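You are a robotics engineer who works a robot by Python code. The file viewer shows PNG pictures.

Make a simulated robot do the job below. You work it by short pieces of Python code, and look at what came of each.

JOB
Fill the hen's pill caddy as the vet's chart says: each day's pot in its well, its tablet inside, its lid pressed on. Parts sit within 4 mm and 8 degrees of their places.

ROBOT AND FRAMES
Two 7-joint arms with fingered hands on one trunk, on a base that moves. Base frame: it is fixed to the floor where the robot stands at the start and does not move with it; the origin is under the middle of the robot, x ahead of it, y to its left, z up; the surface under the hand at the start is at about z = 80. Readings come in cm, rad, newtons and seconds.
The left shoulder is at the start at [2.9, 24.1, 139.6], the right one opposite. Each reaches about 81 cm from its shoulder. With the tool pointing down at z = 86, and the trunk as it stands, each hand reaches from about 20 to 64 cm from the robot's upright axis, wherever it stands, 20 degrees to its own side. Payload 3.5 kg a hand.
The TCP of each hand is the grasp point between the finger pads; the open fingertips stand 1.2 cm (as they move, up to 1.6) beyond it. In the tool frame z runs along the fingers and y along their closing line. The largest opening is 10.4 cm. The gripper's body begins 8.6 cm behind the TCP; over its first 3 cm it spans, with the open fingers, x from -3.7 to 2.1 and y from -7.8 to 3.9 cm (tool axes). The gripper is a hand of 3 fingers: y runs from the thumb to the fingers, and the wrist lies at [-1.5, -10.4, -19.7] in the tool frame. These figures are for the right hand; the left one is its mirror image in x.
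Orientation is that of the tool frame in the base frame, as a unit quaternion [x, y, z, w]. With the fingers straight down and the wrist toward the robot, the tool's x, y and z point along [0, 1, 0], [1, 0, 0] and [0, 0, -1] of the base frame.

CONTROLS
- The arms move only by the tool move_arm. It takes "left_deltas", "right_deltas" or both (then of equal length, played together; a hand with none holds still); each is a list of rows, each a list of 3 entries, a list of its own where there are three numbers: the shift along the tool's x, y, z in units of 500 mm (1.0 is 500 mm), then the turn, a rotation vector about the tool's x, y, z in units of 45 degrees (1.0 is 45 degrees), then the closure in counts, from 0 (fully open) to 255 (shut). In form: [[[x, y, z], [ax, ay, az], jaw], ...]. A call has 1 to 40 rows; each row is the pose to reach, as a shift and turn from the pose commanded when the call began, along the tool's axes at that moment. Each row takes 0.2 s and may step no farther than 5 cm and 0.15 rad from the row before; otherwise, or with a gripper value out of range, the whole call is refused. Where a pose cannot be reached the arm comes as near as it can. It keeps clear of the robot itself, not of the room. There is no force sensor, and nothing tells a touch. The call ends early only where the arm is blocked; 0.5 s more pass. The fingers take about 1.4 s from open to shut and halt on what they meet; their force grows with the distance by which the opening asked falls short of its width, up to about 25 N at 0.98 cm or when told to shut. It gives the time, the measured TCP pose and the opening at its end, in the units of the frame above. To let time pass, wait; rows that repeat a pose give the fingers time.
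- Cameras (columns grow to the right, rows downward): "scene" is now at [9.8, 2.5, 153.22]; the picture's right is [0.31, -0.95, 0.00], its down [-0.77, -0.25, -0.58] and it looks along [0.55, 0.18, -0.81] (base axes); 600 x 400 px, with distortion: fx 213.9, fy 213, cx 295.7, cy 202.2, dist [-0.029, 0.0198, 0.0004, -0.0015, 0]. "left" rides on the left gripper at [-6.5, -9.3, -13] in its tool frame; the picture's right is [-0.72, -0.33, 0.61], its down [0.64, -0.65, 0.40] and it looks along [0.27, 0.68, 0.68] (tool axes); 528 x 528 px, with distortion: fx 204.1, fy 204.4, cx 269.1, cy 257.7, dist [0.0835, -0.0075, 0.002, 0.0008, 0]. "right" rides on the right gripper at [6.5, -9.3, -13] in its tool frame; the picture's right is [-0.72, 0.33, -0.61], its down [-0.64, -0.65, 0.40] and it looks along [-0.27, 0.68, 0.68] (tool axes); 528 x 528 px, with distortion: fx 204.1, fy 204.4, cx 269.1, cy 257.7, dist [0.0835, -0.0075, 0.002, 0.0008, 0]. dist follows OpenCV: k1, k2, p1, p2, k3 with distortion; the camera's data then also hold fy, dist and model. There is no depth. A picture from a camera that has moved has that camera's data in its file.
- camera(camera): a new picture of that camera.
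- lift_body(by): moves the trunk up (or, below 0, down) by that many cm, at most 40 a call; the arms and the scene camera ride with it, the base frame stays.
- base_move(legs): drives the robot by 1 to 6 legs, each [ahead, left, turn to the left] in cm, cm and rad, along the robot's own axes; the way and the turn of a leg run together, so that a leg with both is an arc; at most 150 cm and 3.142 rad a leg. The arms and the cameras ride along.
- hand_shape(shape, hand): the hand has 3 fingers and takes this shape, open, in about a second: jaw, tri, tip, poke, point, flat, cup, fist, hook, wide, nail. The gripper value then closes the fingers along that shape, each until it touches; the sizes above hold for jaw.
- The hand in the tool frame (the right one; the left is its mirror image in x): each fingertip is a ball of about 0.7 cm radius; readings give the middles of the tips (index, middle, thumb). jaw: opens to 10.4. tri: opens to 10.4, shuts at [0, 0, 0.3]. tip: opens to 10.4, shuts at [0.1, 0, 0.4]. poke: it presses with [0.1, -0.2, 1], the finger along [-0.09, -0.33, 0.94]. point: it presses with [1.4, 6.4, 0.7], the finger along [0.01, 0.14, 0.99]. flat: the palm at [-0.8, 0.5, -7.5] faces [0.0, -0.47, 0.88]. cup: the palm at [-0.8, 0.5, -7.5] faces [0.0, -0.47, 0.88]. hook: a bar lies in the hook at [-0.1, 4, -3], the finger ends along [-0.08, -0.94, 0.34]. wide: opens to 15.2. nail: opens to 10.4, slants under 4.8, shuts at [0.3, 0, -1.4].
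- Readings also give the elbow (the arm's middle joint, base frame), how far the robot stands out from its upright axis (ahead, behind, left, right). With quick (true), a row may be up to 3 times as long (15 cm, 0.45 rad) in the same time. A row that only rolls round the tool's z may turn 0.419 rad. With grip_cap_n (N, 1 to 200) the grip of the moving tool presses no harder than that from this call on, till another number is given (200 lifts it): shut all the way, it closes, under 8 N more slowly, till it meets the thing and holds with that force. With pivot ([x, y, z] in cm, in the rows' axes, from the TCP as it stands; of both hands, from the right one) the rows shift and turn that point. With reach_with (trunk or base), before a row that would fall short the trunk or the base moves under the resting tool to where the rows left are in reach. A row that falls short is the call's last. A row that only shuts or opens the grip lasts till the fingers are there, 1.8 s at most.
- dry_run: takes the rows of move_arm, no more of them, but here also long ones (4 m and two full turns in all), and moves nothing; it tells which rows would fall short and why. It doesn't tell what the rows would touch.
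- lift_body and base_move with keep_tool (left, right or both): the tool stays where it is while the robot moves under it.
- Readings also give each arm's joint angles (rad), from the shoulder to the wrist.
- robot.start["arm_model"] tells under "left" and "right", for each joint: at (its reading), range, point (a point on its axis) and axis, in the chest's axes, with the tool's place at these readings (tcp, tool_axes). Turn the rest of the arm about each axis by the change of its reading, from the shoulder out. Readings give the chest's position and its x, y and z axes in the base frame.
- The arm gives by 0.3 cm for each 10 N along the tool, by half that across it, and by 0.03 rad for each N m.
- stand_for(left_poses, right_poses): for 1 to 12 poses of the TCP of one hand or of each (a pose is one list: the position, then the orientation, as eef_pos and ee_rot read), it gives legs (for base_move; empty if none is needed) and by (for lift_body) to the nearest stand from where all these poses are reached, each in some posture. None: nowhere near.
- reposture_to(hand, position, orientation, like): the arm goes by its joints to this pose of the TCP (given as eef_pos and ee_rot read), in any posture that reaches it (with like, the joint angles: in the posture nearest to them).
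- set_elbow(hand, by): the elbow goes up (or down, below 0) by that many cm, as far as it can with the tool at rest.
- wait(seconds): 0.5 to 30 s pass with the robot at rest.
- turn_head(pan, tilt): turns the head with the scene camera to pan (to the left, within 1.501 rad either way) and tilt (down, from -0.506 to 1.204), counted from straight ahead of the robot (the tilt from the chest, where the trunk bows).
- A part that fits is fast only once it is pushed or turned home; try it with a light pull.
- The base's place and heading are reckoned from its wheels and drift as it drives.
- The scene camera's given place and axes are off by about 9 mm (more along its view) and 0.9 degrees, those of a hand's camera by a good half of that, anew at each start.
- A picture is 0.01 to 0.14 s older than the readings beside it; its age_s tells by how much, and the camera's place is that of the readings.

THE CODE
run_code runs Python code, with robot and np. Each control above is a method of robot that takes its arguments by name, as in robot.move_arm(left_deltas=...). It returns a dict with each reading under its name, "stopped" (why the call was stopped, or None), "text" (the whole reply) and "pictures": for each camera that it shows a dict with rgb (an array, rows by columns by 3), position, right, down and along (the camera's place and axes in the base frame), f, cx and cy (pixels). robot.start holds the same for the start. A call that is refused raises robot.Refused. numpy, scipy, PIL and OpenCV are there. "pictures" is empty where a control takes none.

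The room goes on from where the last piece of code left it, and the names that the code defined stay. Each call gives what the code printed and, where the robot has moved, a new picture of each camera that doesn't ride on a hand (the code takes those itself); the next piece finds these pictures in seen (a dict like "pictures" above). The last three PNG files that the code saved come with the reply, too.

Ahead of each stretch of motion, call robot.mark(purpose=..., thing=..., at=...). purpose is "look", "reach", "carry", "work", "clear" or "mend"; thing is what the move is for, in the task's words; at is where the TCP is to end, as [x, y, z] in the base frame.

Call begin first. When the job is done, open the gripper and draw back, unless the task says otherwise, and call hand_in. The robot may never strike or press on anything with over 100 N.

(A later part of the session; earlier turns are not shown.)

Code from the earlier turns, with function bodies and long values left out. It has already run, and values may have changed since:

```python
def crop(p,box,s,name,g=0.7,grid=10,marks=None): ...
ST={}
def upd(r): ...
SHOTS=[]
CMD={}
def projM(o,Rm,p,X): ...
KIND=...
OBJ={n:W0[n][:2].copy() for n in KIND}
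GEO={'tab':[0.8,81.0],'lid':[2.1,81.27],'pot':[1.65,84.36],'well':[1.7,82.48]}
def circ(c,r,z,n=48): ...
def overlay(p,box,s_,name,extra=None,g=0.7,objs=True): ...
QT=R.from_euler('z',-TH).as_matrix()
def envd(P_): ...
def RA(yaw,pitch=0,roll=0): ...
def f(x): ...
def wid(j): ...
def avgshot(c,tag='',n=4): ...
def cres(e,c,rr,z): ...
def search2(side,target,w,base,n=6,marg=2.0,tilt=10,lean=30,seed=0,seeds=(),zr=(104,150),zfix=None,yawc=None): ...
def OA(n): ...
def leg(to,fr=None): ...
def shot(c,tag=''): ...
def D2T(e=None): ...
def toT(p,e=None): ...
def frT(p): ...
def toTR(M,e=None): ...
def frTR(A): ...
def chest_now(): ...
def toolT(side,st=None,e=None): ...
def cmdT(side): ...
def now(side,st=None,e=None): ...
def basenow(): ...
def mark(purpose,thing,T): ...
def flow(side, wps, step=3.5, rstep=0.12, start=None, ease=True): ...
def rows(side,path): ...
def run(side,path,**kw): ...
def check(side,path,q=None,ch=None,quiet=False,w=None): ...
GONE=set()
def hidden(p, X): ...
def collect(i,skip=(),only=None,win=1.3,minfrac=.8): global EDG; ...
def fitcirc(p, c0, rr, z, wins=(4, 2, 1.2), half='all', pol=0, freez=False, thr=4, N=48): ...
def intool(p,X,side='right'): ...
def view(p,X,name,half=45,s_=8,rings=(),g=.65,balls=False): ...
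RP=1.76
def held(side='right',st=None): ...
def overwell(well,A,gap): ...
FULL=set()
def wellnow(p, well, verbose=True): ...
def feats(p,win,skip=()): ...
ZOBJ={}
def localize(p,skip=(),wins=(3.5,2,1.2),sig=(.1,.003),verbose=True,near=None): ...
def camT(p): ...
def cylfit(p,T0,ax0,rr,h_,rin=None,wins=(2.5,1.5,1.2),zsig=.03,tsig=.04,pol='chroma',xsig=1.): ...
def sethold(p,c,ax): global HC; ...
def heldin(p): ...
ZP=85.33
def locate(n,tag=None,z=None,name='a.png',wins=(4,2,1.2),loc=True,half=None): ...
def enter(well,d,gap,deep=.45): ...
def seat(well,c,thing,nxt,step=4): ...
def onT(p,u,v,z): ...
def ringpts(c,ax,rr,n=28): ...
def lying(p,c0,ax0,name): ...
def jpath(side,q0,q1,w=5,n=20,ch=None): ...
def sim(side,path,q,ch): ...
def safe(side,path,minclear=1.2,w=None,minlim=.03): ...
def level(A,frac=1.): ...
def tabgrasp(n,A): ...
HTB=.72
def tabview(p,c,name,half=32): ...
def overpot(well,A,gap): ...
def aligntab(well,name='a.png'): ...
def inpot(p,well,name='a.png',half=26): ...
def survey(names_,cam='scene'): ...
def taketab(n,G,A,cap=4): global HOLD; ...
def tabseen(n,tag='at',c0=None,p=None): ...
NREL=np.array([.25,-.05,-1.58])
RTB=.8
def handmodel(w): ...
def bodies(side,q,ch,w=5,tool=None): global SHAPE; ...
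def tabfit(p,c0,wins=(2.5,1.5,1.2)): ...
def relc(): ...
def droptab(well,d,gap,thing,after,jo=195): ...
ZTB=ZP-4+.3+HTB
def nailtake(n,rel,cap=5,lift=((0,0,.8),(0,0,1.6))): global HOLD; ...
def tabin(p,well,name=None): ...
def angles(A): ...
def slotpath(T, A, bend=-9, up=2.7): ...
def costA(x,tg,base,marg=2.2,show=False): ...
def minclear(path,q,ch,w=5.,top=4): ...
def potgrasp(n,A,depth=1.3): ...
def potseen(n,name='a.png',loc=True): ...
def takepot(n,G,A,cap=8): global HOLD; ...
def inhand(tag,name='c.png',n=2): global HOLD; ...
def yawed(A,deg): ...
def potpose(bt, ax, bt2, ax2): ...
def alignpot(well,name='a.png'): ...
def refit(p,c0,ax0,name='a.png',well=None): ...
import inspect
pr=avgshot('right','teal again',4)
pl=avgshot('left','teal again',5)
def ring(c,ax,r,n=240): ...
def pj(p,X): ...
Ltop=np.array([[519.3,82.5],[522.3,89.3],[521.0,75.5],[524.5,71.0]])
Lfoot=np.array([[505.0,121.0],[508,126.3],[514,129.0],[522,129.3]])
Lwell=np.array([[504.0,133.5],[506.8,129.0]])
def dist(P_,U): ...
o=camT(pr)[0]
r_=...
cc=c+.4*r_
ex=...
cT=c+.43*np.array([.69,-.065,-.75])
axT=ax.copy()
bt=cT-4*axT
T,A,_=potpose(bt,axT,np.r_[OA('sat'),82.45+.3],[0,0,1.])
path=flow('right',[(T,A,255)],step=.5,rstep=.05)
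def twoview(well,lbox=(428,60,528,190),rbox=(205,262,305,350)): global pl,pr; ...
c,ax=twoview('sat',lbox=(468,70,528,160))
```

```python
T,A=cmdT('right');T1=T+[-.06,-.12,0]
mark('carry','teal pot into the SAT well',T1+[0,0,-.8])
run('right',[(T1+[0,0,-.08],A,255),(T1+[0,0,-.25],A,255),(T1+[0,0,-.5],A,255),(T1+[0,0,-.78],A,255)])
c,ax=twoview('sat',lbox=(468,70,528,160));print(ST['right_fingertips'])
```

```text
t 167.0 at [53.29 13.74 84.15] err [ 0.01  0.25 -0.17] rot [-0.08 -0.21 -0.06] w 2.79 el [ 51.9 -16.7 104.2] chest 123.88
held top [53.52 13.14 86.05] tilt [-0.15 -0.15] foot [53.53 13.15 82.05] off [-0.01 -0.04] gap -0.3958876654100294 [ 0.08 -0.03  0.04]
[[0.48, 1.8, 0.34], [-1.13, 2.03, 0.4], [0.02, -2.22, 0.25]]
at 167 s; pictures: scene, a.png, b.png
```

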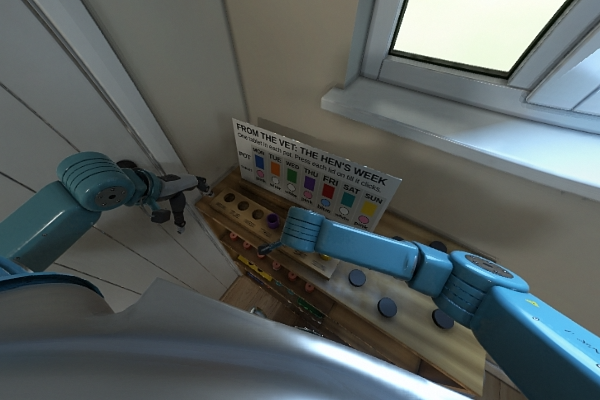

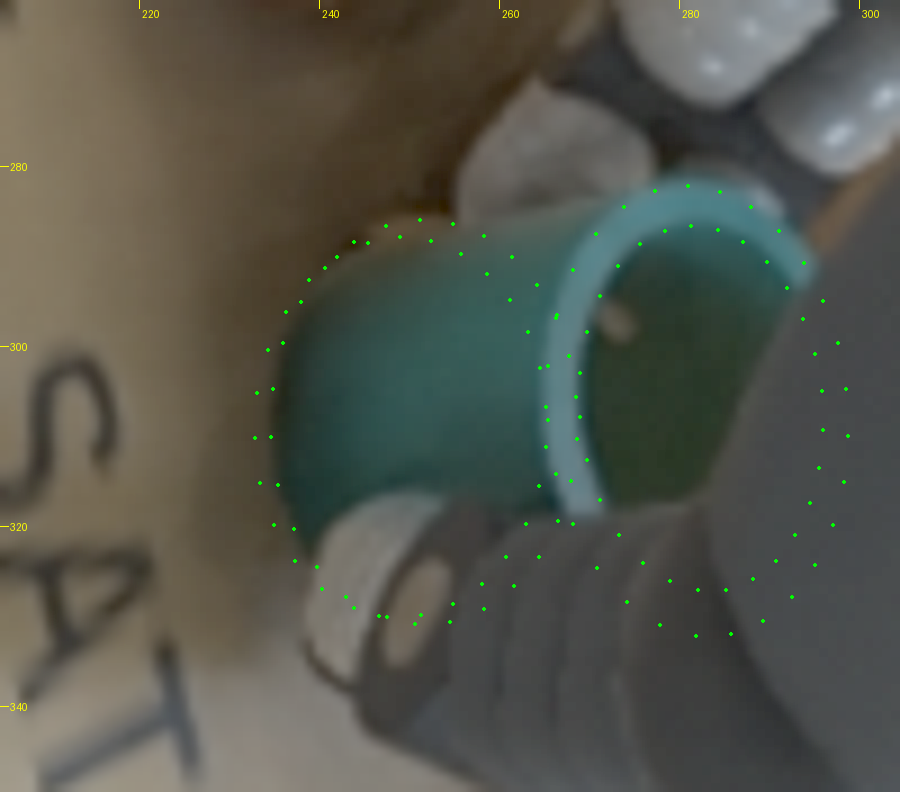

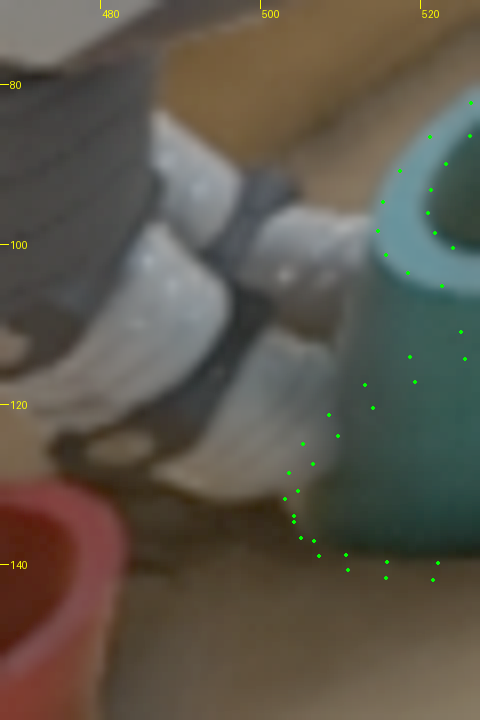

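```python
for p in SHOTS[-40:]:
    if p['cam']=='right':
        T_,A_=toolT('right',p['st']);print(p.get('tag'),p['st']['time_s'],T_,angles(A_).round(0),p['st']['right_gripper_width'],np.round(p['st']['right_joint angles'],2))
print(NREL,ZTB,HTB,RTB,GEO)
```

```text
pinkR at 109.9 [ 64.67 -26.93  81.33] [32. -0. -1.] 3.13 [ 0.48  1.36 -1.1   2.05  0.42 -0.56  0.91]
pinkR closed 111.4 [ 64.66 -26.95  81.35] [32. -0. -1.] 0.94 [ 0.48  1.36 -1.1   2.05  0.42 -0.56  0.91]
pinkR lifted 112.3 [ 64.59 -27.    82.56] [32. -0. -1.] 0.71 [ 0.49  1.39 -1.1   2.09  0.45 -0.58  0.9 ]
pinkR at 114.0 [ 64.68 -27.03  81.26] [32. -0. -0.] 3.12 [ 0.47  1.36 -1.1   2.05  0.42 -0.56  0.91]
pinkR at 114.5 [ 64.93 -27.24  81.24] [32. -0. -0.] 3.06 [ 0.47  1.36 -1.1   2.04  0.43 -0.54  0.9 ]
pinkR closed 115.2 [ 64.97 -27.28  81.22] [32.  0. -0.] 1.51 [ 0.47  1.36 -1.1   2.04  0.43 -0.54  0.9 ]
pinkR lifted 116.1 [ 64.71 -27.47  82.21] [32. -0. -0.] 0.5 [ 0.48  1.39 -1.1   2.07  0.46 -0.55  0.89]
pinkR rest 116.1 [ 64.71 -27.47  82.21] [32. -0. -0.] 0.5 [ 0.48  1.39 -1.1   2.07  0.46 -0.55  0.89]
pinkR at 121.9 [ 64.83 -27.42  84.04] [32. -0. -0.] 2.96 [ 0.5   1.43 -1.08  2.12  0.51 -0.58  0.87]
pinkR at 123.1 [ 65.16 -28.    79.74] [32.  2. -0.] 2.95 [ 0.48  1.36 -1.16  1.99  0.3  -0.46  1.01]
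nail closed 124.6 [ 65.19 -28.03  79.28] [32.  2. -0.] 1.38 [ 0.47  1.35 -1.16  1.97  0.28 -0.45  1.01]
nail lifted 125.5 [ 65.1  -28.01  80.6 ] [32.  2. -0.] 1.04 [ 0.49  1.38 -1.16  2.01  0.33 -0.47  0.99]
tab over thu 129.8 [53.73 25.28 84.88] [50.  2. -0.] 1.04 [ 0.99 -0.19 -1.5   1.32  0.32 -1.18  0.99]
thu inside 133.9 [55.55 26.68 93.65] [80. -0. -0.] 2.74 [ 1.34 -0.15 -1.52  1.28  1.01 -0.96  0.37]
pinkF at 138.2 [75.06 -2.22 79.88] [76.  2.  0.] 2.74 [ 1.22  0.56 -1.64  1.21  1.71 -0.54 -0.62]
pinkF closed 140.4 [75.04 -2.65 79.28] [76.  2.  0.] 1.21 [ 1.2   0.55 -1.63  1.19  1.72 -0.54 -0.65]
pinkF lifted 141.2 [75.12 -2.49 80.92] [76.  2.  0.] 1.08 [ 1.24  0.58 -1.64  1.25  1.69 -0.55 -0.59]
tab over sun 144.2 [53.93  7.18 85.13] [60.  2. -0.] 1.08 [ 0.98  0.45 -1.54  2.04  0.38 -1.14  0.89]
sun inside 147.7 [56.14 13.28 93.81] [80. -0.  0.] 2.8 [ 1.28  0.3  -1.48  1.85  0.94 -1.06  0.46]
slot mouth 151.7 [73.14 -6.68 85.62] [104.   6. -18.] 5.13 [ 1.2   0.83 -1.54  1.55  1.84 -0.57 -1.27]
pre teal 153.3 [74.39  7.47 85.81] [104.   6. -19.] 5.13 [ 1.3   0.42 -1.63  1.25  1.74 -0.52 -1.06]
teal closed 155.9 [74.36  7.39 83.19] [104.   6. -19.] 2.81 [ 1.23  0.39 -1.59  1.18  1.76 -0.52 -1.16]
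teal out 157.8 [73.36 -6.96 84.75] [104.   6. -19.] 2.75 [ 1.18  0.83 -1.55  1.52  1.87 -0.55 -1.32]
over sat 161.2 [53.51 13.58 85.8 ] [ 35.   6. -19.] 2.8 [ 0.82 -0.08 -1.52  1.68 -0.1  -1.77  1.05]
over sat 162.3 [53.67 13.53 84.98] [ 35.   6. -19.] 2.86 [ 0.8  -0.07 -1.53  1.66 -0.11 -1.75  1.06]
over sat 163.6 [53.71 13.65 84.46] [ 35.  -3. -13.] 2.79 [ 0.88 -0.05 -1.48  1.65  0.13 -1.68  1.08]
teal freed 164.6 [53.74 13.63 85.24] [ 35.  -3. -13.] 2.73 [ 0.94 -0.04 -1.52  1.67  0.2  -1.7   1.13]
teal again 164.6 [53.74 13.63 85.24] [ 35.  -3. -13.] 2.73 [ 0.94 -0.04 -1.52  1.67  0.2  -1.7   1.13]
over sat 165.9 [53.35 13.8  84.99] [35. -7. -9.] 2.79 [ 0.97 -0.03 -1.5   1.65  0.34 -1.64  1.14]
over sat 167.0 [53.29 13.74 84.15] [35. -7. -9.] 2.79 [ 0.96 -0.02 -1.51  1.64  0.32 -1.62  1.15]
[ 0.25 -0.05 -1.58] 82.35 0.72 0.8 {'tab': array([ 0.77, 80.88]), 'lid': array([ 2.17, 81.19]), 'pot': array([ 1.43, 84.16]), 'well': array([ 1.85, 82.45])}
at 167 s; pictures: none, as the robot has not moved
```

```python
T,A=cmdT('right');T=T+[0,0,-.2]
run('right',[(T,A,255)])
Aw=RA(45,-2,0);W=np.r_[OA('white'),GEO['tab'][1]]
up1=T+[0,-.5,7.0]
mark('clear','teal pot',up1)
path=[(T,A,160),(T,A,160)]+flow('right',[(T+[0,0,2.8],A,150),(up1,RA(38,-3,-4),140)],step=2.6,start=(T,A,160));safe('right',path);run('right',path)
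GONE.add('sat');FULL.add('sat')
p=avgshot('right','sat placed',3);localize(p,skip=['sat'],near=OA('sat'),verbose=False)
f_=fitcirc(p,OA('sat'),GEO['pot'][0],ZP);print('placed',f_,fitcirc(p,OA('sat'),GEO['pot'][0],ZP,freez=True),'well',OA('sat'))
KIND['p_sat']='pot';OBJ['p_sat']=(QT.T@f_[0])[:2];ZOBJ['p_sat']=ZP
view(p,np.r_[OA('sat'),84],'a.png',half=55,rings=[(OA('sat'),*GEO['well']),(OA('sat'),RP,ZP),(OA('p_fri'),RP,ZP),(OA('p_sun'),RP,ZP)])
print(angles(Aw),angles(RA(45,2,0)))
```

```text
t 168.2 at [53.29 13.62 83.92] err [ 0.02  0.13 -0.2 ] rot [-0.03 -0.11 -0.07] w 2.79 el [ 51.9 -16.7 104.2] chest 123.88
Traceback (most recent call last):
  File "code20", line 26, in bodies
    H,nm=handmodel(w);Hs=H[:,:3]*([-1,1,1] if side=='left' else 1)
         ~~~~~~~~~^^^
  File "code72", line 4, in handmodel
    if SHAPE!='nail': return _hmj(w)
                             ~~~~^^^
  File "code46", line 7, in handmodel
    H,nm=_hm(w);H=H.copy();k=[i for i,n in enumerate(nm) if n=='cam'];cpos=np.array([6.5,-9.3,-13]);al=np.array([-.27,.68,.68])
         ~~~^^^
  File "code20", line 12, in handmodel
    for s_ in(6.3,8.3): parts.append(('flange',ring(WR+HAX*s_,HU,HV,2.1,1.15,12)))
                                               ~~~~^^^^^^^^^^^^^^^^^^^^^^^^^^^^^
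TypeError: ring() takes from 3 to 4 positional arguments but 6 were given
at 168 s; pictures: scene
```

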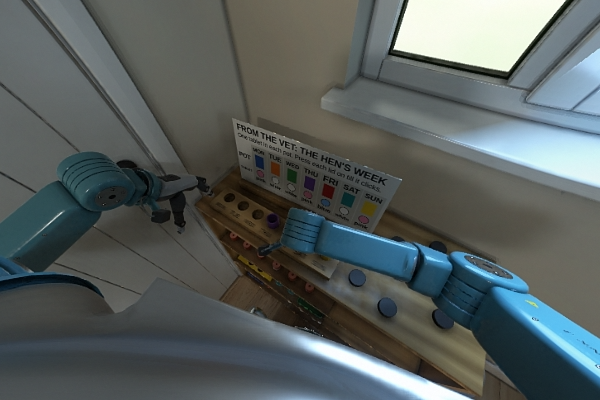

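```python
import linecache
import ast
def src(name,all_=False):
    out=[]
    for k in range(1,400):
        s=''.join(linecache.getlines('code%d'%k))
        if not s: continue
        try: t=ast.parse(s)
        except Exception: continue
        for nd in t.body:
            if isinstance(nd,ast.FunctionDef) and nd.name==name: out.append((k,ast.get_source_segment(s,nd)))
    return out
for k,s in src('ring'): print(k,s)
cring=ring
exec([s for k,s in src('ring') if k<90][-1])
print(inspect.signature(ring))
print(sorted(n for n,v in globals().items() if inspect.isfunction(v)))
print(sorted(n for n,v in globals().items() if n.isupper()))
```

```text
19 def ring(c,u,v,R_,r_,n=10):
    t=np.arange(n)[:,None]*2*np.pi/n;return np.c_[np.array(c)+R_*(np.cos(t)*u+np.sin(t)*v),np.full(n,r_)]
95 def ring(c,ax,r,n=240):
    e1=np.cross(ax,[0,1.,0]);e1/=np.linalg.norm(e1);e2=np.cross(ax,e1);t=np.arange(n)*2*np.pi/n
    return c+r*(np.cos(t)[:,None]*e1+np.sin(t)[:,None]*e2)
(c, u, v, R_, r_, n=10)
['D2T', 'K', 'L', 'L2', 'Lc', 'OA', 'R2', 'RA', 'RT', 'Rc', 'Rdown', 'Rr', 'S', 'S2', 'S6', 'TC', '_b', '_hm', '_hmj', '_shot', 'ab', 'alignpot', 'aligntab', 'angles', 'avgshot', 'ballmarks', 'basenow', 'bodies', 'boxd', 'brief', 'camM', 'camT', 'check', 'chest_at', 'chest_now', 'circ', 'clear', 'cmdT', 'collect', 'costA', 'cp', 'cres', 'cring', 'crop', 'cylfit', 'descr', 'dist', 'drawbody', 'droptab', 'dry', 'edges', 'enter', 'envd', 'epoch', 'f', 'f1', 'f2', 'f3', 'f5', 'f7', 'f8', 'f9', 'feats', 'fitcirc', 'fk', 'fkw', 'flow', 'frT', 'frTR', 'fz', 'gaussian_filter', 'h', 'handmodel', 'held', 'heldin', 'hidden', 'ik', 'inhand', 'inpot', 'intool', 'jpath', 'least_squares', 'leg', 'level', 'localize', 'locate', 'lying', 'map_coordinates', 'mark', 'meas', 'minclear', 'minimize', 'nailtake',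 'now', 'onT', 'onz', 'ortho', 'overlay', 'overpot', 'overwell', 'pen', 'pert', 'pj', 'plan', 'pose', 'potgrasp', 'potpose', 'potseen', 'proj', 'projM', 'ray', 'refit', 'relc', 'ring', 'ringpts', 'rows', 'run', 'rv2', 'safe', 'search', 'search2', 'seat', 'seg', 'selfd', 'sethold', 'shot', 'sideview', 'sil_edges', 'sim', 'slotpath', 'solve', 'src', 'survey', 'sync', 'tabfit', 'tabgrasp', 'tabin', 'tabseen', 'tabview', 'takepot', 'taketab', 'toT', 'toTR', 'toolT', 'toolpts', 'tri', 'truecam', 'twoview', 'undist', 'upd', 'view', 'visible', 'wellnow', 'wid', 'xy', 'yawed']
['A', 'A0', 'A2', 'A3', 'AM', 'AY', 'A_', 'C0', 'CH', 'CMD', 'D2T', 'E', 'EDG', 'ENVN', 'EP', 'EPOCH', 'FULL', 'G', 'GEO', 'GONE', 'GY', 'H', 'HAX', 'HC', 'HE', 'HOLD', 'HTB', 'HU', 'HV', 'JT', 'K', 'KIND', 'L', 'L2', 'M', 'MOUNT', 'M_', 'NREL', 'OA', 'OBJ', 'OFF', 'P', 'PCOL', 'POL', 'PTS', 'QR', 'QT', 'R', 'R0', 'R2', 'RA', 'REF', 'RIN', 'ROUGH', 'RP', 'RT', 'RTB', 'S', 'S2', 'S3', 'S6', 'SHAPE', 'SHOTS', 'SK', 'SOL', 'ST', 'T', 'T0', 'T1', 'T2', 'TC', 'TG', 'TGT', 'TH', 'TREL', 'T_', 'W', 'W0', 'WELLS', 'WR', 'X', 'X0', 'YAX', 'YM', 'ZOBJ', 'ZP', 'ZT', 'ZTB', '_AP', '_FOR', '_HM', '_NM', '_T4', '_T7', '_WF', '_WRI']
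at 168 s; pictures: none, as the robot has not moved
```

```python
T,A=cmdT('right')
up1=T+[0,-.5,7.0]
mark('clear','teal pot',up1)
path=[(T,A,160),(T,A,160)]+flow('right',[(T+[0,0,2.8],A,150),(up1,RA(38,-3,-4),140)],step=2.6,start=(T,A,160));safe('right',path);run('right',path)
GONE.add('sat');FULL.add('sat')
p=avgshot('right','sat placed',3);localize(p,skip=['sat'],near=OA('sat'),verbose=False)
f_=fitcirc(p,OA('sat'),GEO['pot'][0],ZP);print('placed',f_,fitcirc(p,OA('sat'),GEO['pot'][0],ZP,freez=True),'well',OA('sat'))
KIND['p_sat']='pot';OBJ['p_sat']=(QT.T@f_[0])[:2];ZOBJ['p_sat']=ZP
view(p,np.r_[OA('sat'),84],'a.png',half=55,rings=[(OA('sat'),*GEO['well']),(OA('sat'),RP,ZP),(OA('p_fri'),RP,ZP),(OA('p_sun'),RP,ZP)])
print(angles(RA(45,-2,0)),angles(RA(45,2,0)),angles(RA(45,0,5)))
```

```text
6 rows; [('tip-caddy', (0.3, 0)), ('middle-foot', (4.3, 0)), ('tip-foot', (4.7, 0)), ('middle-chart', (5.7, 3))] lim 0.31 (6, 3) ikerr 0.0 self 4.1 q [ 1.01  0.09 -1.48  1.95  0.25 -1.68  1.2 ] el [ 54.1 -19.9 105.1]
t 170.7 at [53.15 13.2  90.87] err [-0.12  0.22 -0.25] rot [-0.36 -0.16 -0.1 ] w 4.61 el [ 54.3 -19.2 104.9] chest 123.86
placed (array([53.35, 13.05, 85.33]), 44, 0.08) (array([53.31, 13.05, 85.39]), 44, 0.02) well [53.54 13.19]
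[45.  2.  0.] [45. -2.  0.] [45.  0.  5.]
at 171 s; pictures: scene, a.png
```

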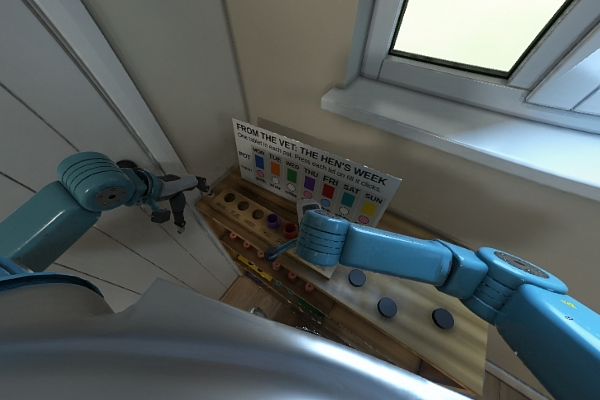

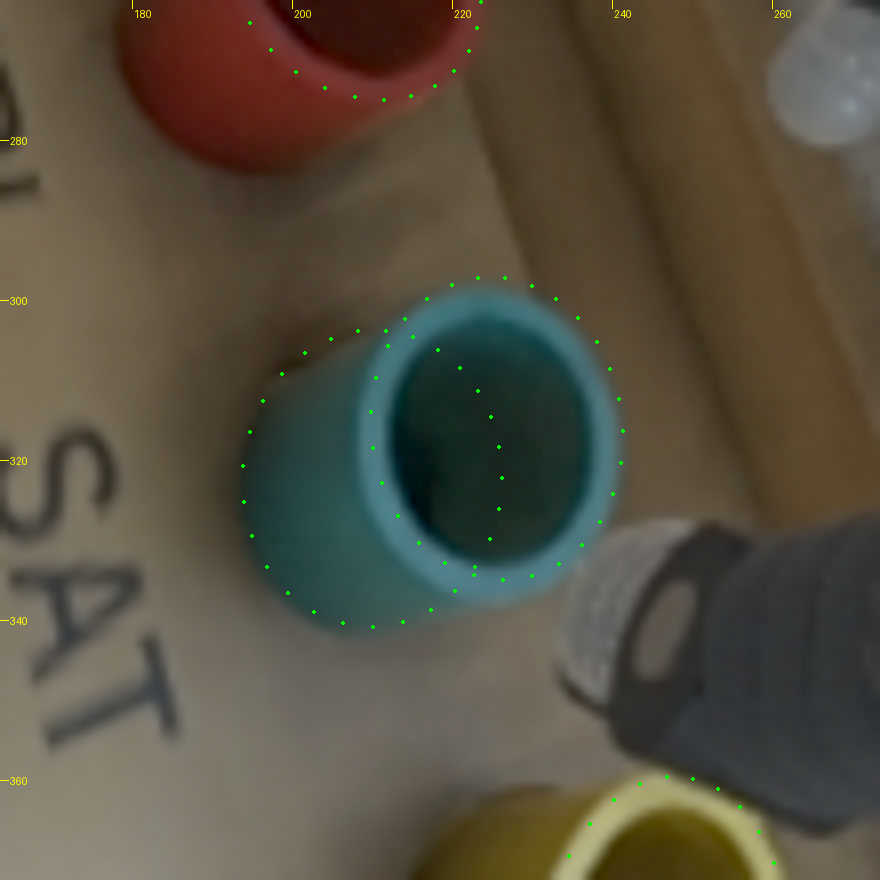

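```python
pr=p;pl=avgshot('left','sat placed',4);localize(pl,skip=['sat','p_sat'],near=OA('sat'),verbose=False)
c=np.r_[OA('p_sat'),ZP];Z=np.array([0,0,1.])
ex=np.concatenate([ringpts(c,Z,RP),ringpts(c,Z,1.43),ringpts(c-Z*2.88,Z,RP)])@QT
overlay(pl,(438,70,528,170),8,'b.png',extra=ex,objs=False,g=.55)
overlay(pr,(180,280,260,355),11,'a.png',extra=ex,objs=False,g=.5)
for w_ in('fri','thu','sun','sat'): print(w_,OA('p_'+w_)-OA(w_))
```

```text
fri [ 0.01 -0.04]
thu [-0.04 -0.02]
sun [ 0.04 -0.12]
sat [-0.19 -0.14]
at 171 s; pictures: b.png, a.png
```

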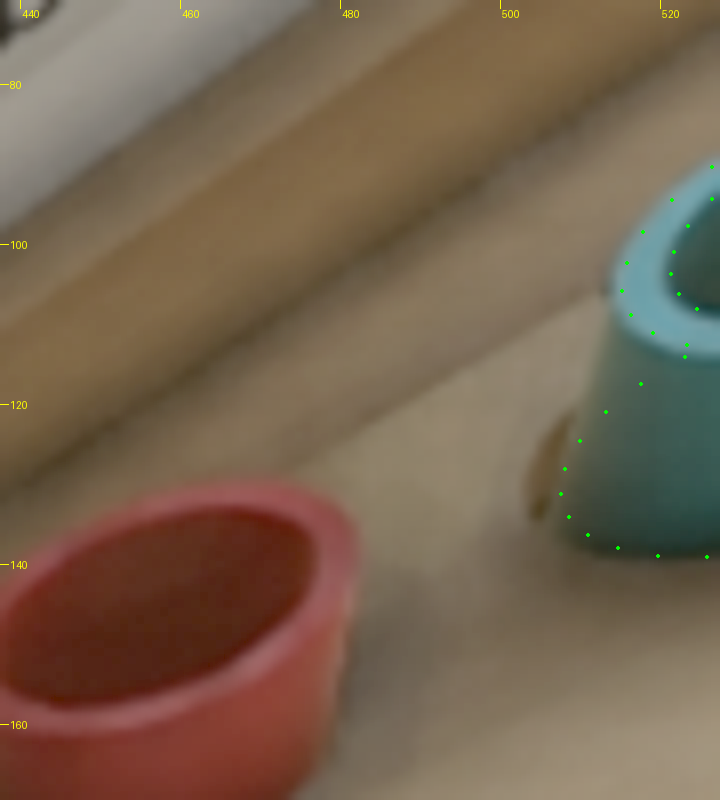

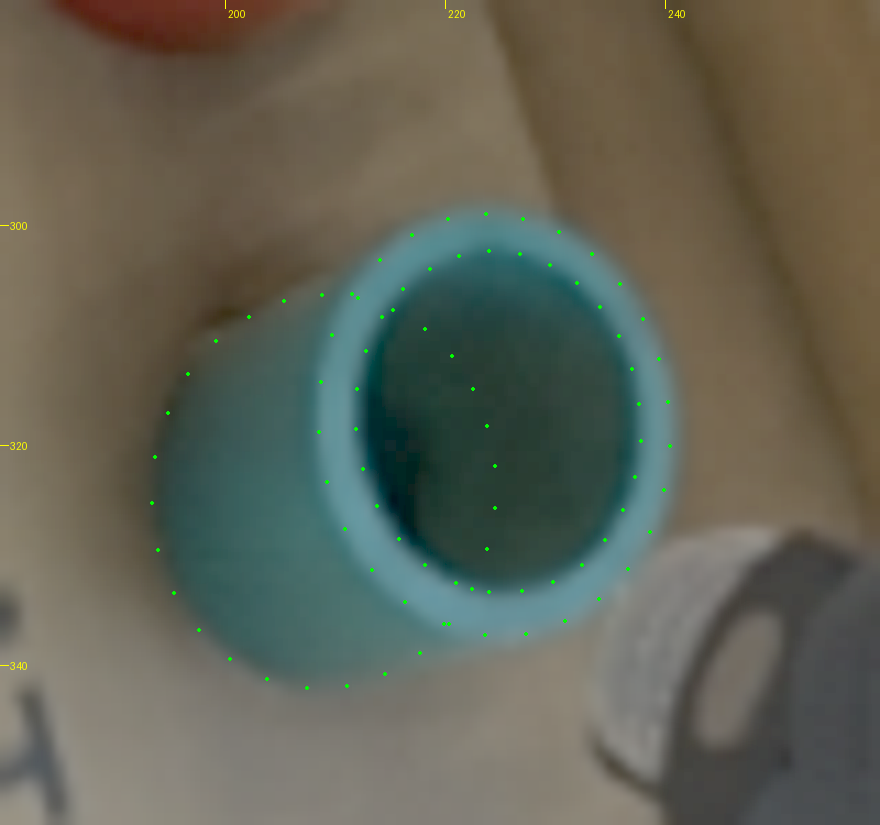

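```python
Aw=RA(45,-2,0);W=np.r_[OA('white'),GEO['tab'][1]]
G=W-Aw@NREL;H1=G+[0,0,4.6];print(G)
mark('reach','white tablet',G)
path=flow('right',[((55.5,2,91),RA(42,-2,-2),90),((63,-11,88),Aw,30),(H1,Aw,0)],step=4.4);safe('right',path);run('right',path)
r=upd(robot.hand_shape(shape='nail',hand='right'));SHAPE='nail';CMD['right'][2]=0;print(ST['right_fingertips'])
p=avgshot('right','white from above',2);localize(p,skip=['white'],near=OA('white'),verbose=False);f_=fitcirc(p,OA('white'),*GEO['tab'],wins=(5,2.5,1.2));print(f_,OA('white'))
view(p,W,'a.png',half=60,s_=7,rings=[(f_[0],RTB,W[2])])
```

```text
[ 67.81 -14.87  79.31]
9 rows; [('middle-chart', (1.8, 4)), ('tip-chart', (2.4, 4)), ('index-chart', (2.6, 4)), ('palm-chart', (5.1, 4))] lim 0.17 (4, 4) ikerr 0.0 self 6.9 q [ 0.97  1.09 -1.45  1.99  0.61 -0.67  0.72] el [ 50.  -47.5 113.3]
t 173.1 at [ 67.86 -14.64  83.74] err [ 0.05  0.23 -0.17] rot [-0.33 -0.02  0.06] w 9.84 el [ 50.2 -47.5 112.7] chest 123.92
[[0.16, 5.81, 0.34], [-0.87, -0.27, -4.16], [0.07, -5.97, 0.19]]
(array([ 67.51, -14.78,  80.88]), 48, 0.2) [ 67.56 -14.76]
at 174 s; pictures: scene, a.png
```

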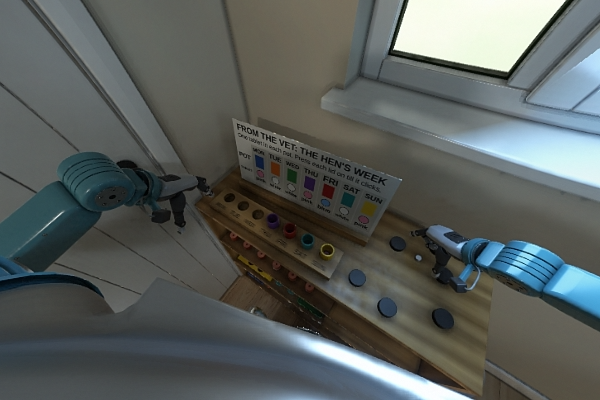

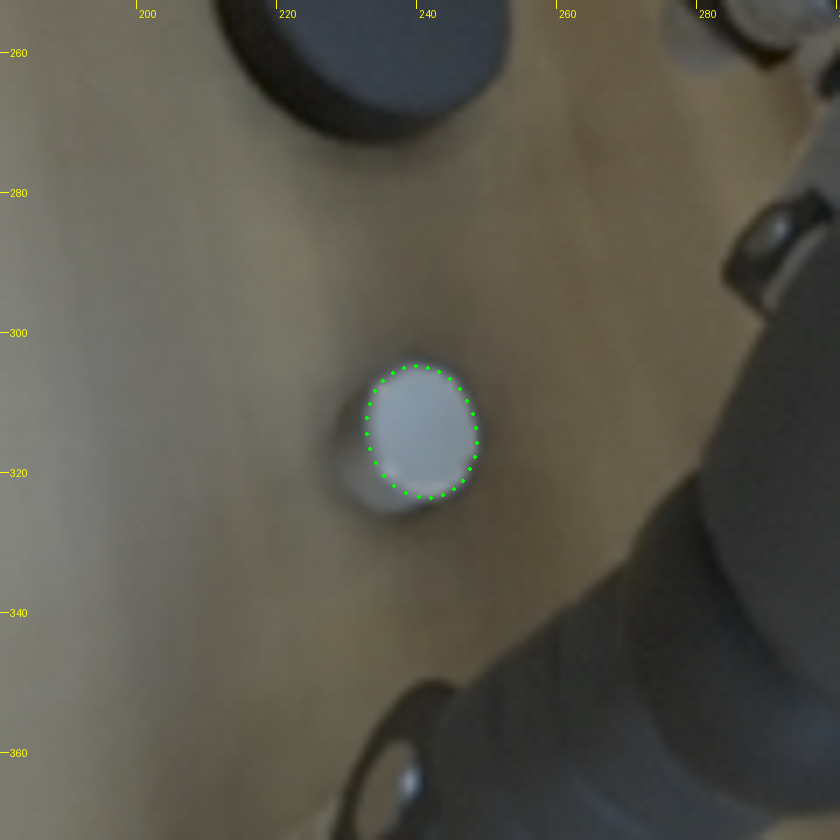

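```python
for q_ in SHOTS:
    if q_['cam']=='right' and 'blue' in str(q_.get('tag')) and ' at' in q_['tag']: pb=q_
def tabcol(p,c):
    u,v=pj(p,np.array(c))[0];return p['rgb'][int(v)-2:int(v)+3,int(u)-2:int(u)+3].reshape(-1,3).mean(0)
print('white',tabcol(p,W),'blue',tabcol(pb,np.r_[OA('blue'),80.88]) if 'blue' in OBJ else list(OBJ))
OBJ['white']=(QT.T@f_[0])[:2];W=f_[0];T,A=cmdT('right');e_=toolT('right')[0]-T
G=W-Aw@NREL-e_*.8
path=[(T+[0,0,-.3],A,70),(T+[0,0,-.9],A,130),(T+[0,0,-1.6],A,170)];path+=flow('right',[(G+[0,0,.6],A,185)],step=1.2,start=path[-1]);safe('right',path);run('right',path)
p,c,rel=tabseen('white')
```

```text
white [ 90.96 108.04 122.8 ] blue [ 50.48  98.92 169.8 ]
6 rows; [('palm-table', (6.6, 5)), ('index-wall', (7.7, 0)), ('middle-wall', (7.7, 0)), ('palm-wall', (8.0, 0))] lim 0.53 (4, 0) ikerr 0.0 self 17.2 q [ 0.87  1.04 -1.43  1.89  0.52 -0.6   0.73] el [ 49.6 -46.7 111.3]
t 175.9 at [ 67.77 -14.86  80.01] err [ 0.04  0.21 -0.02] rot [-0.33 -0.02  0.06] w 2.97 el [ 49.6 -46.5 111.4] chest 123.9
white (array([ 67.51, -14.75,  80.88]), 45, 0.18) in tool [ 0.23 -0.01 -0.97] ds [-0.01 -0.04  0.15]
at 176 s; pictures: scene, a.png
```

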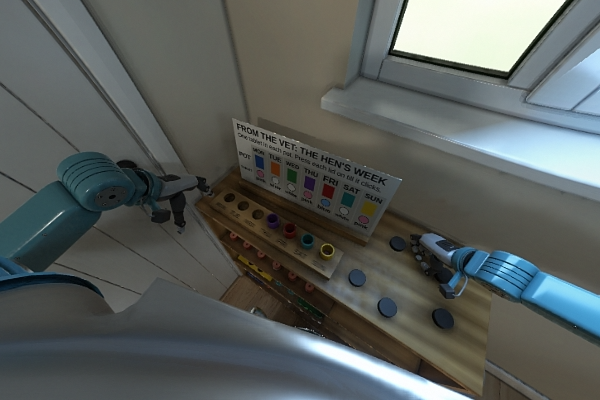

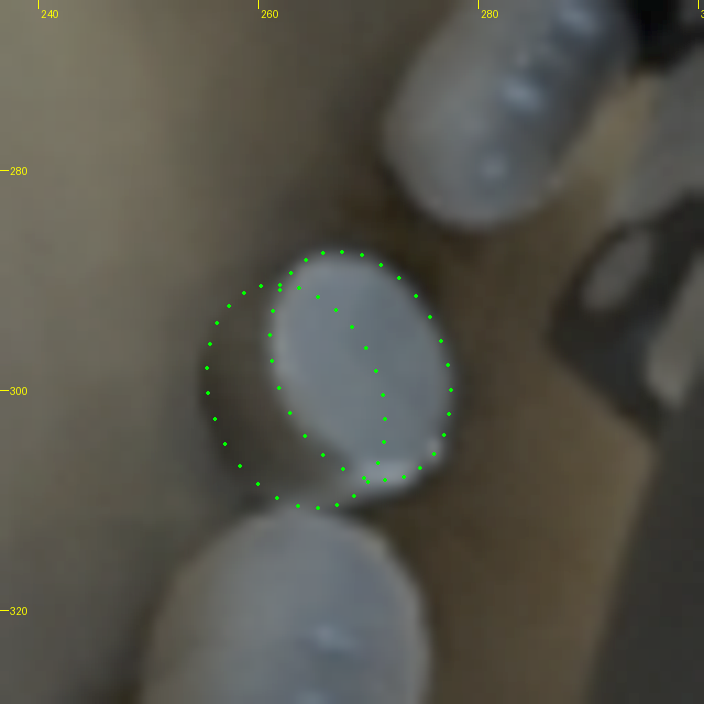

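```python
nailtake('white',rel)
```

```text
t 177.9 at [ 67.8  -14.8   79.23] err [ 0.01  0.24 -0.2 ] rot [-0.33 -0.02  0.06] w 1.25 el [ 50.  -46.3 110.9] chest 123.89
[[0.37, 1.21, -1.38], [-0.85, -0.29, -4.88], [0.34, -1.49, -1.6]]
t 178.7 at [ 67.8  -14.83  80.91] err [ 0.02  0.21 -0.12] rot [-0.38 -0.12 -0.08] w 0.99 el [ 50.1 -46.5 111.8] chest 123.9
[[0.28, 1.18, -1.29], [-0.91, -0.27, -5.62], [0.36, -1.4, -1.58]]
shift [-0.16 -0.06  0.  ] 25 0.13 in tool [ 0.3  -0.14 -1.5 ]
at 179 s; pictures: scene, a.png, b.png
```

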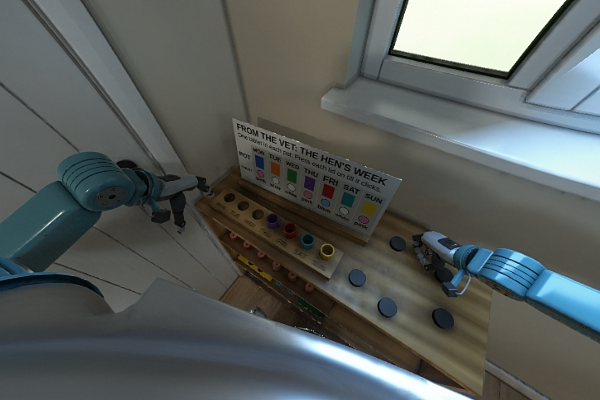

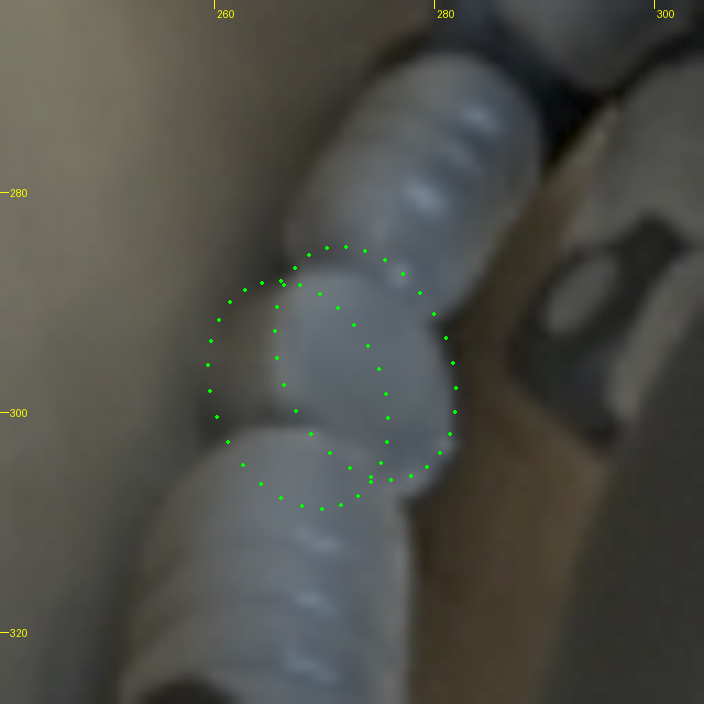

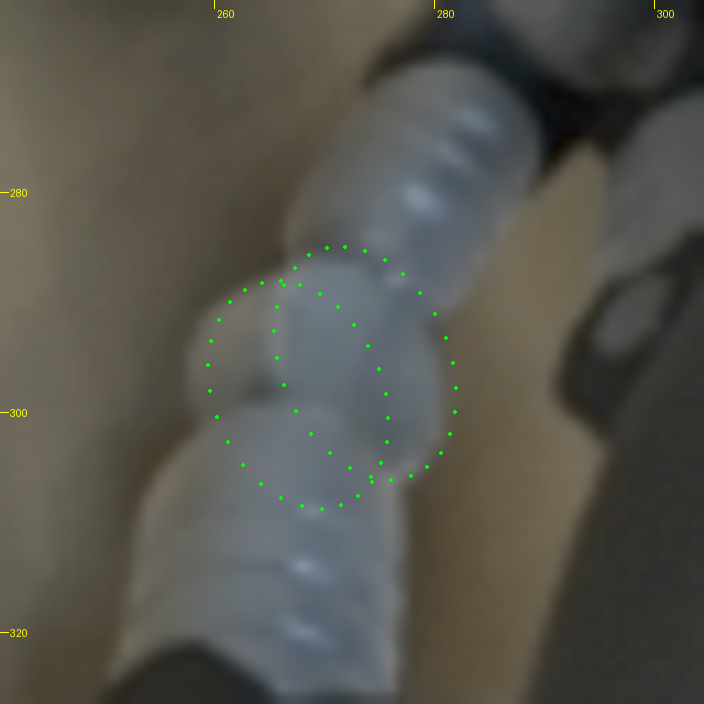

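```python
A2=RA(55,-2,0);T2=overpot('sat',A2,.6)-np.array([0,.2,-.15]);print(T2)
mark('carry','white tablet into the SAT pot',T2)
path=flow('right',[((65.5,-13,84.5),Aw,255),((57.5,-4,87.3),RA(48,-2,0),255),((54.3,6,87.5),A2,255),(T2+[0,-1,1.6],A2,255),(T2,A2,255)],step=3.6);safe('right',path,w=1);run('right',path)
d,gap,c,p=aligntab('sat')
```

```text
[53.71 12.84 85.3 ]
11 rows; [('index-chart', (3.2, 3)), ('middle-chart', (4.9, 4)), ('palm-chart', (5.2, 4)), ('tip-chart', (6.1, 3))] lim 0.23 (4, 4) ikerr 0.0 self 7.2 q [ 0.94  0.24 -1.5   1.88  0.32 -1.24  0.94] el [ 53.8 -24.6 103.8]
t 181.3 at [53.71 13.24 84.97] err [ 0.    0.4  -0.33] rot [-0.38  0.28  0.19] w 1.01 el [ 54.2 -24.1 103.9] chest 123.87
ds [ 0.04 -0.11  0.13] moved [0.06 0.08 0.  ] 19 0.26 pot [53.35 13.05] (array([53.34, 13.06, 85.33]), 16, 0.22) corr [-0.07 -0.05] gap 0.57 1.01
at 181 s; pictures: scene, a.png
```

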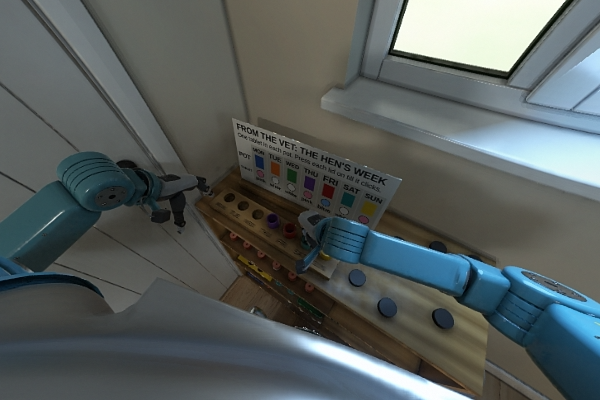

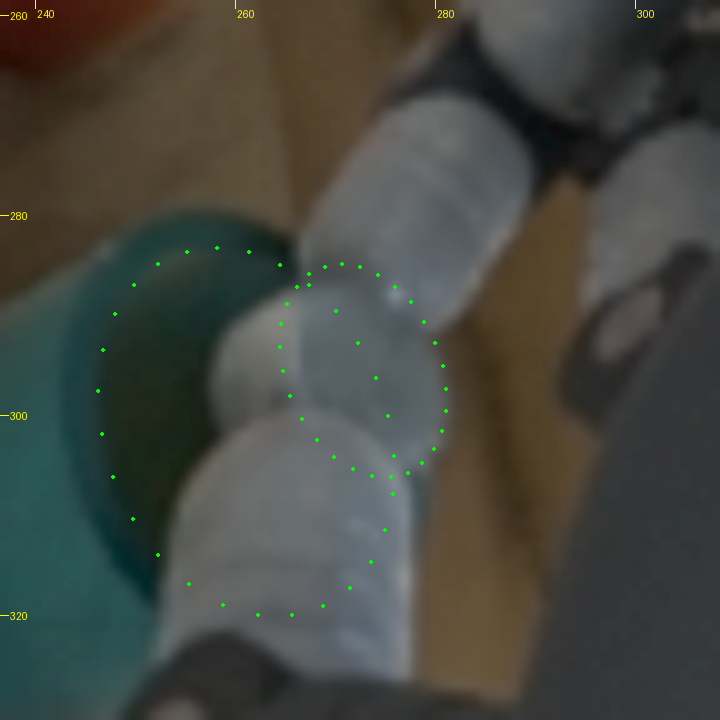

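```python
droptab('sat',d,gap,'white tablet in the SAT pot',[((56.2,18.5,94),RA(80,0,0),188)])
p=avgshot('right','sat inside',4);localize(p,near=OA('p_sat'),verbose=False)
for w_,nm_ in(('sat','a.png'),('fri','b.png'),('thu',None)):
    try: tabin(p,w_,nm_)
    except Exception as e: print(w_,e)
crop(p,(60,130,330,400),3,'c.png',g=.55)
```

```text
t 183.4 at [53.64 12.93 84.55] err [-0.    0.13 -0.3 ] rot [-0.42  0.17  0.19] w 2.46 el [ 53.5 -24.4 103.4] chest 123.87
6 rows; [('middle-chart', (6.2, 5)), ('palm-chart', (6.4, 5)), ('flange-chart', (7.2, 5)), ('middle-foot', (7.4, 0))] lim 0.53 (2, 5) ikerr 0.0 self 7.1 q [ 1.24  0.12 -1.42  1.66  0.92 -1.09  0.39] el [ 58.  -19.9 111.5]
t 185.0 at [56.18 18.78 93.71] err [-0.02  0.28 -0.29] rot [-0.23  0.04  0.09] w 2.78 el [ 57.9 -19.5 111.1] chest 123.86
sat tablet offset [-0.48  0.04] = 0.48 match 0.97 view 14
fri tablet offset [-0.16 -0.04] = 0.16 match 0.93 view 24
thu tablet offset [ 0.12 -0.08] = 0.14 match 0.88 view 35
at 185 s; pictures: scene, a.png, b.png, c.png
```

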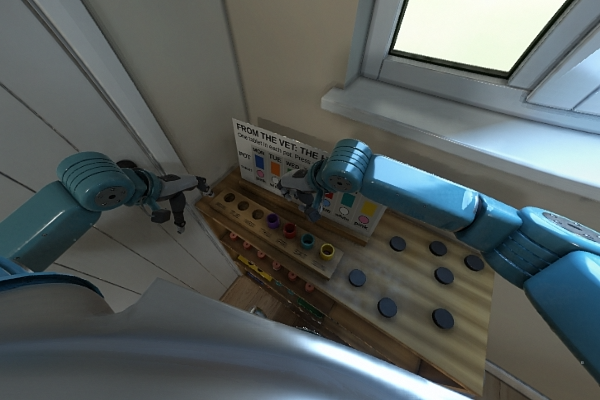

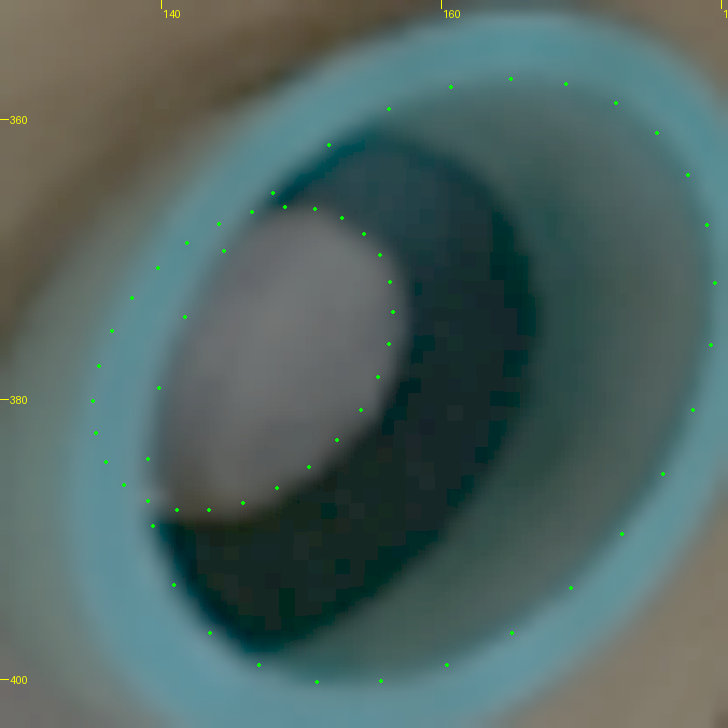

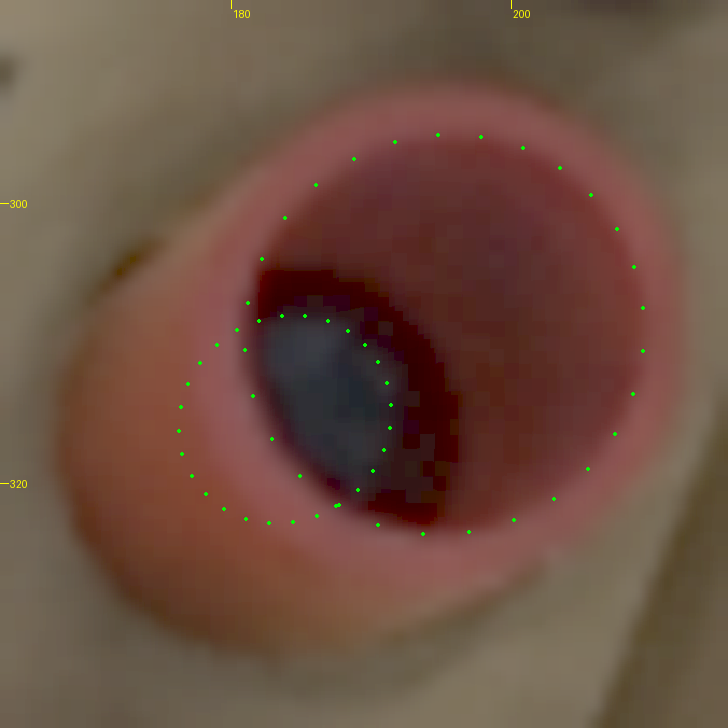

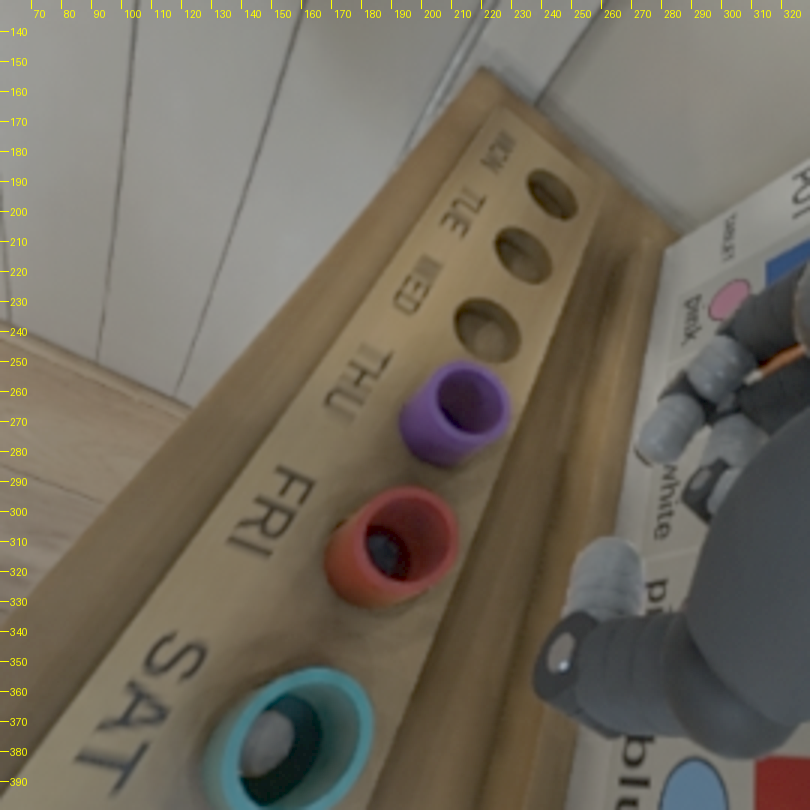

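```python
mark('reach','white tablet in the SAT pot, to centre it',(48,11,86))
r=upd(robot.hand_shape(shape='point',hand='right'));CMD['right'][2]=0;print(ST['right_fingertips'],ST['right_gripper_width']);print(r['text'][:600])
p=avgshot('right','point shape',3);crop(p,(180,120,480,420),3,'a.png',g=.55)
ps=avgshot('scene','point shape',4);crop(ps,(250,130,370,230),8,'b.png',g=.55)
pl=avgshot('left','point shape',3);crop(pl,(300,0,528,200),4,'c.png',g=.55)
```

```text
[[1.33, 6.49, -0.1], [-1.04, -0.72, -5.22], [1.82, 3.43, -2.78]] 0.0
time_s: 186.6
left_eef_pos: [35.35, 43.73, 94.57]
left_ee_rot: [0.552, 0.833, -0.024, -0.016]
left_gripper_width: 10.34
left_shape: jaw
left_fingertips: [[-0.57, 5.79, 0.4], [1.18, 5.87, 0.42], [0.03, -5.91, 0.19]]
left_joint angles: [-0.429, 0.873, 0.454, 2.512, 0.782, -1.405, 0.478]
left_elbow: [-0.38, 41.78, 106.18]
right_eef_pos: [53.21, 26.25, 93.68]
right_ee_rot: [0.02, 1.0, -0.001, 0.0]
right_gripper_width: 0.0
right_shape: point
right_fingertips: [[1.33, 6.49, -0.1], [-1.04, -0.72, -5.22], [1.82, 3.43, -2.78]]
right_joint angles: [1.237, 0.115, -1.415, 1.644, 0.915, -1.089, 0.382]
righ
at 187 s; pictures: scene, a.png, b.png, c.png
```

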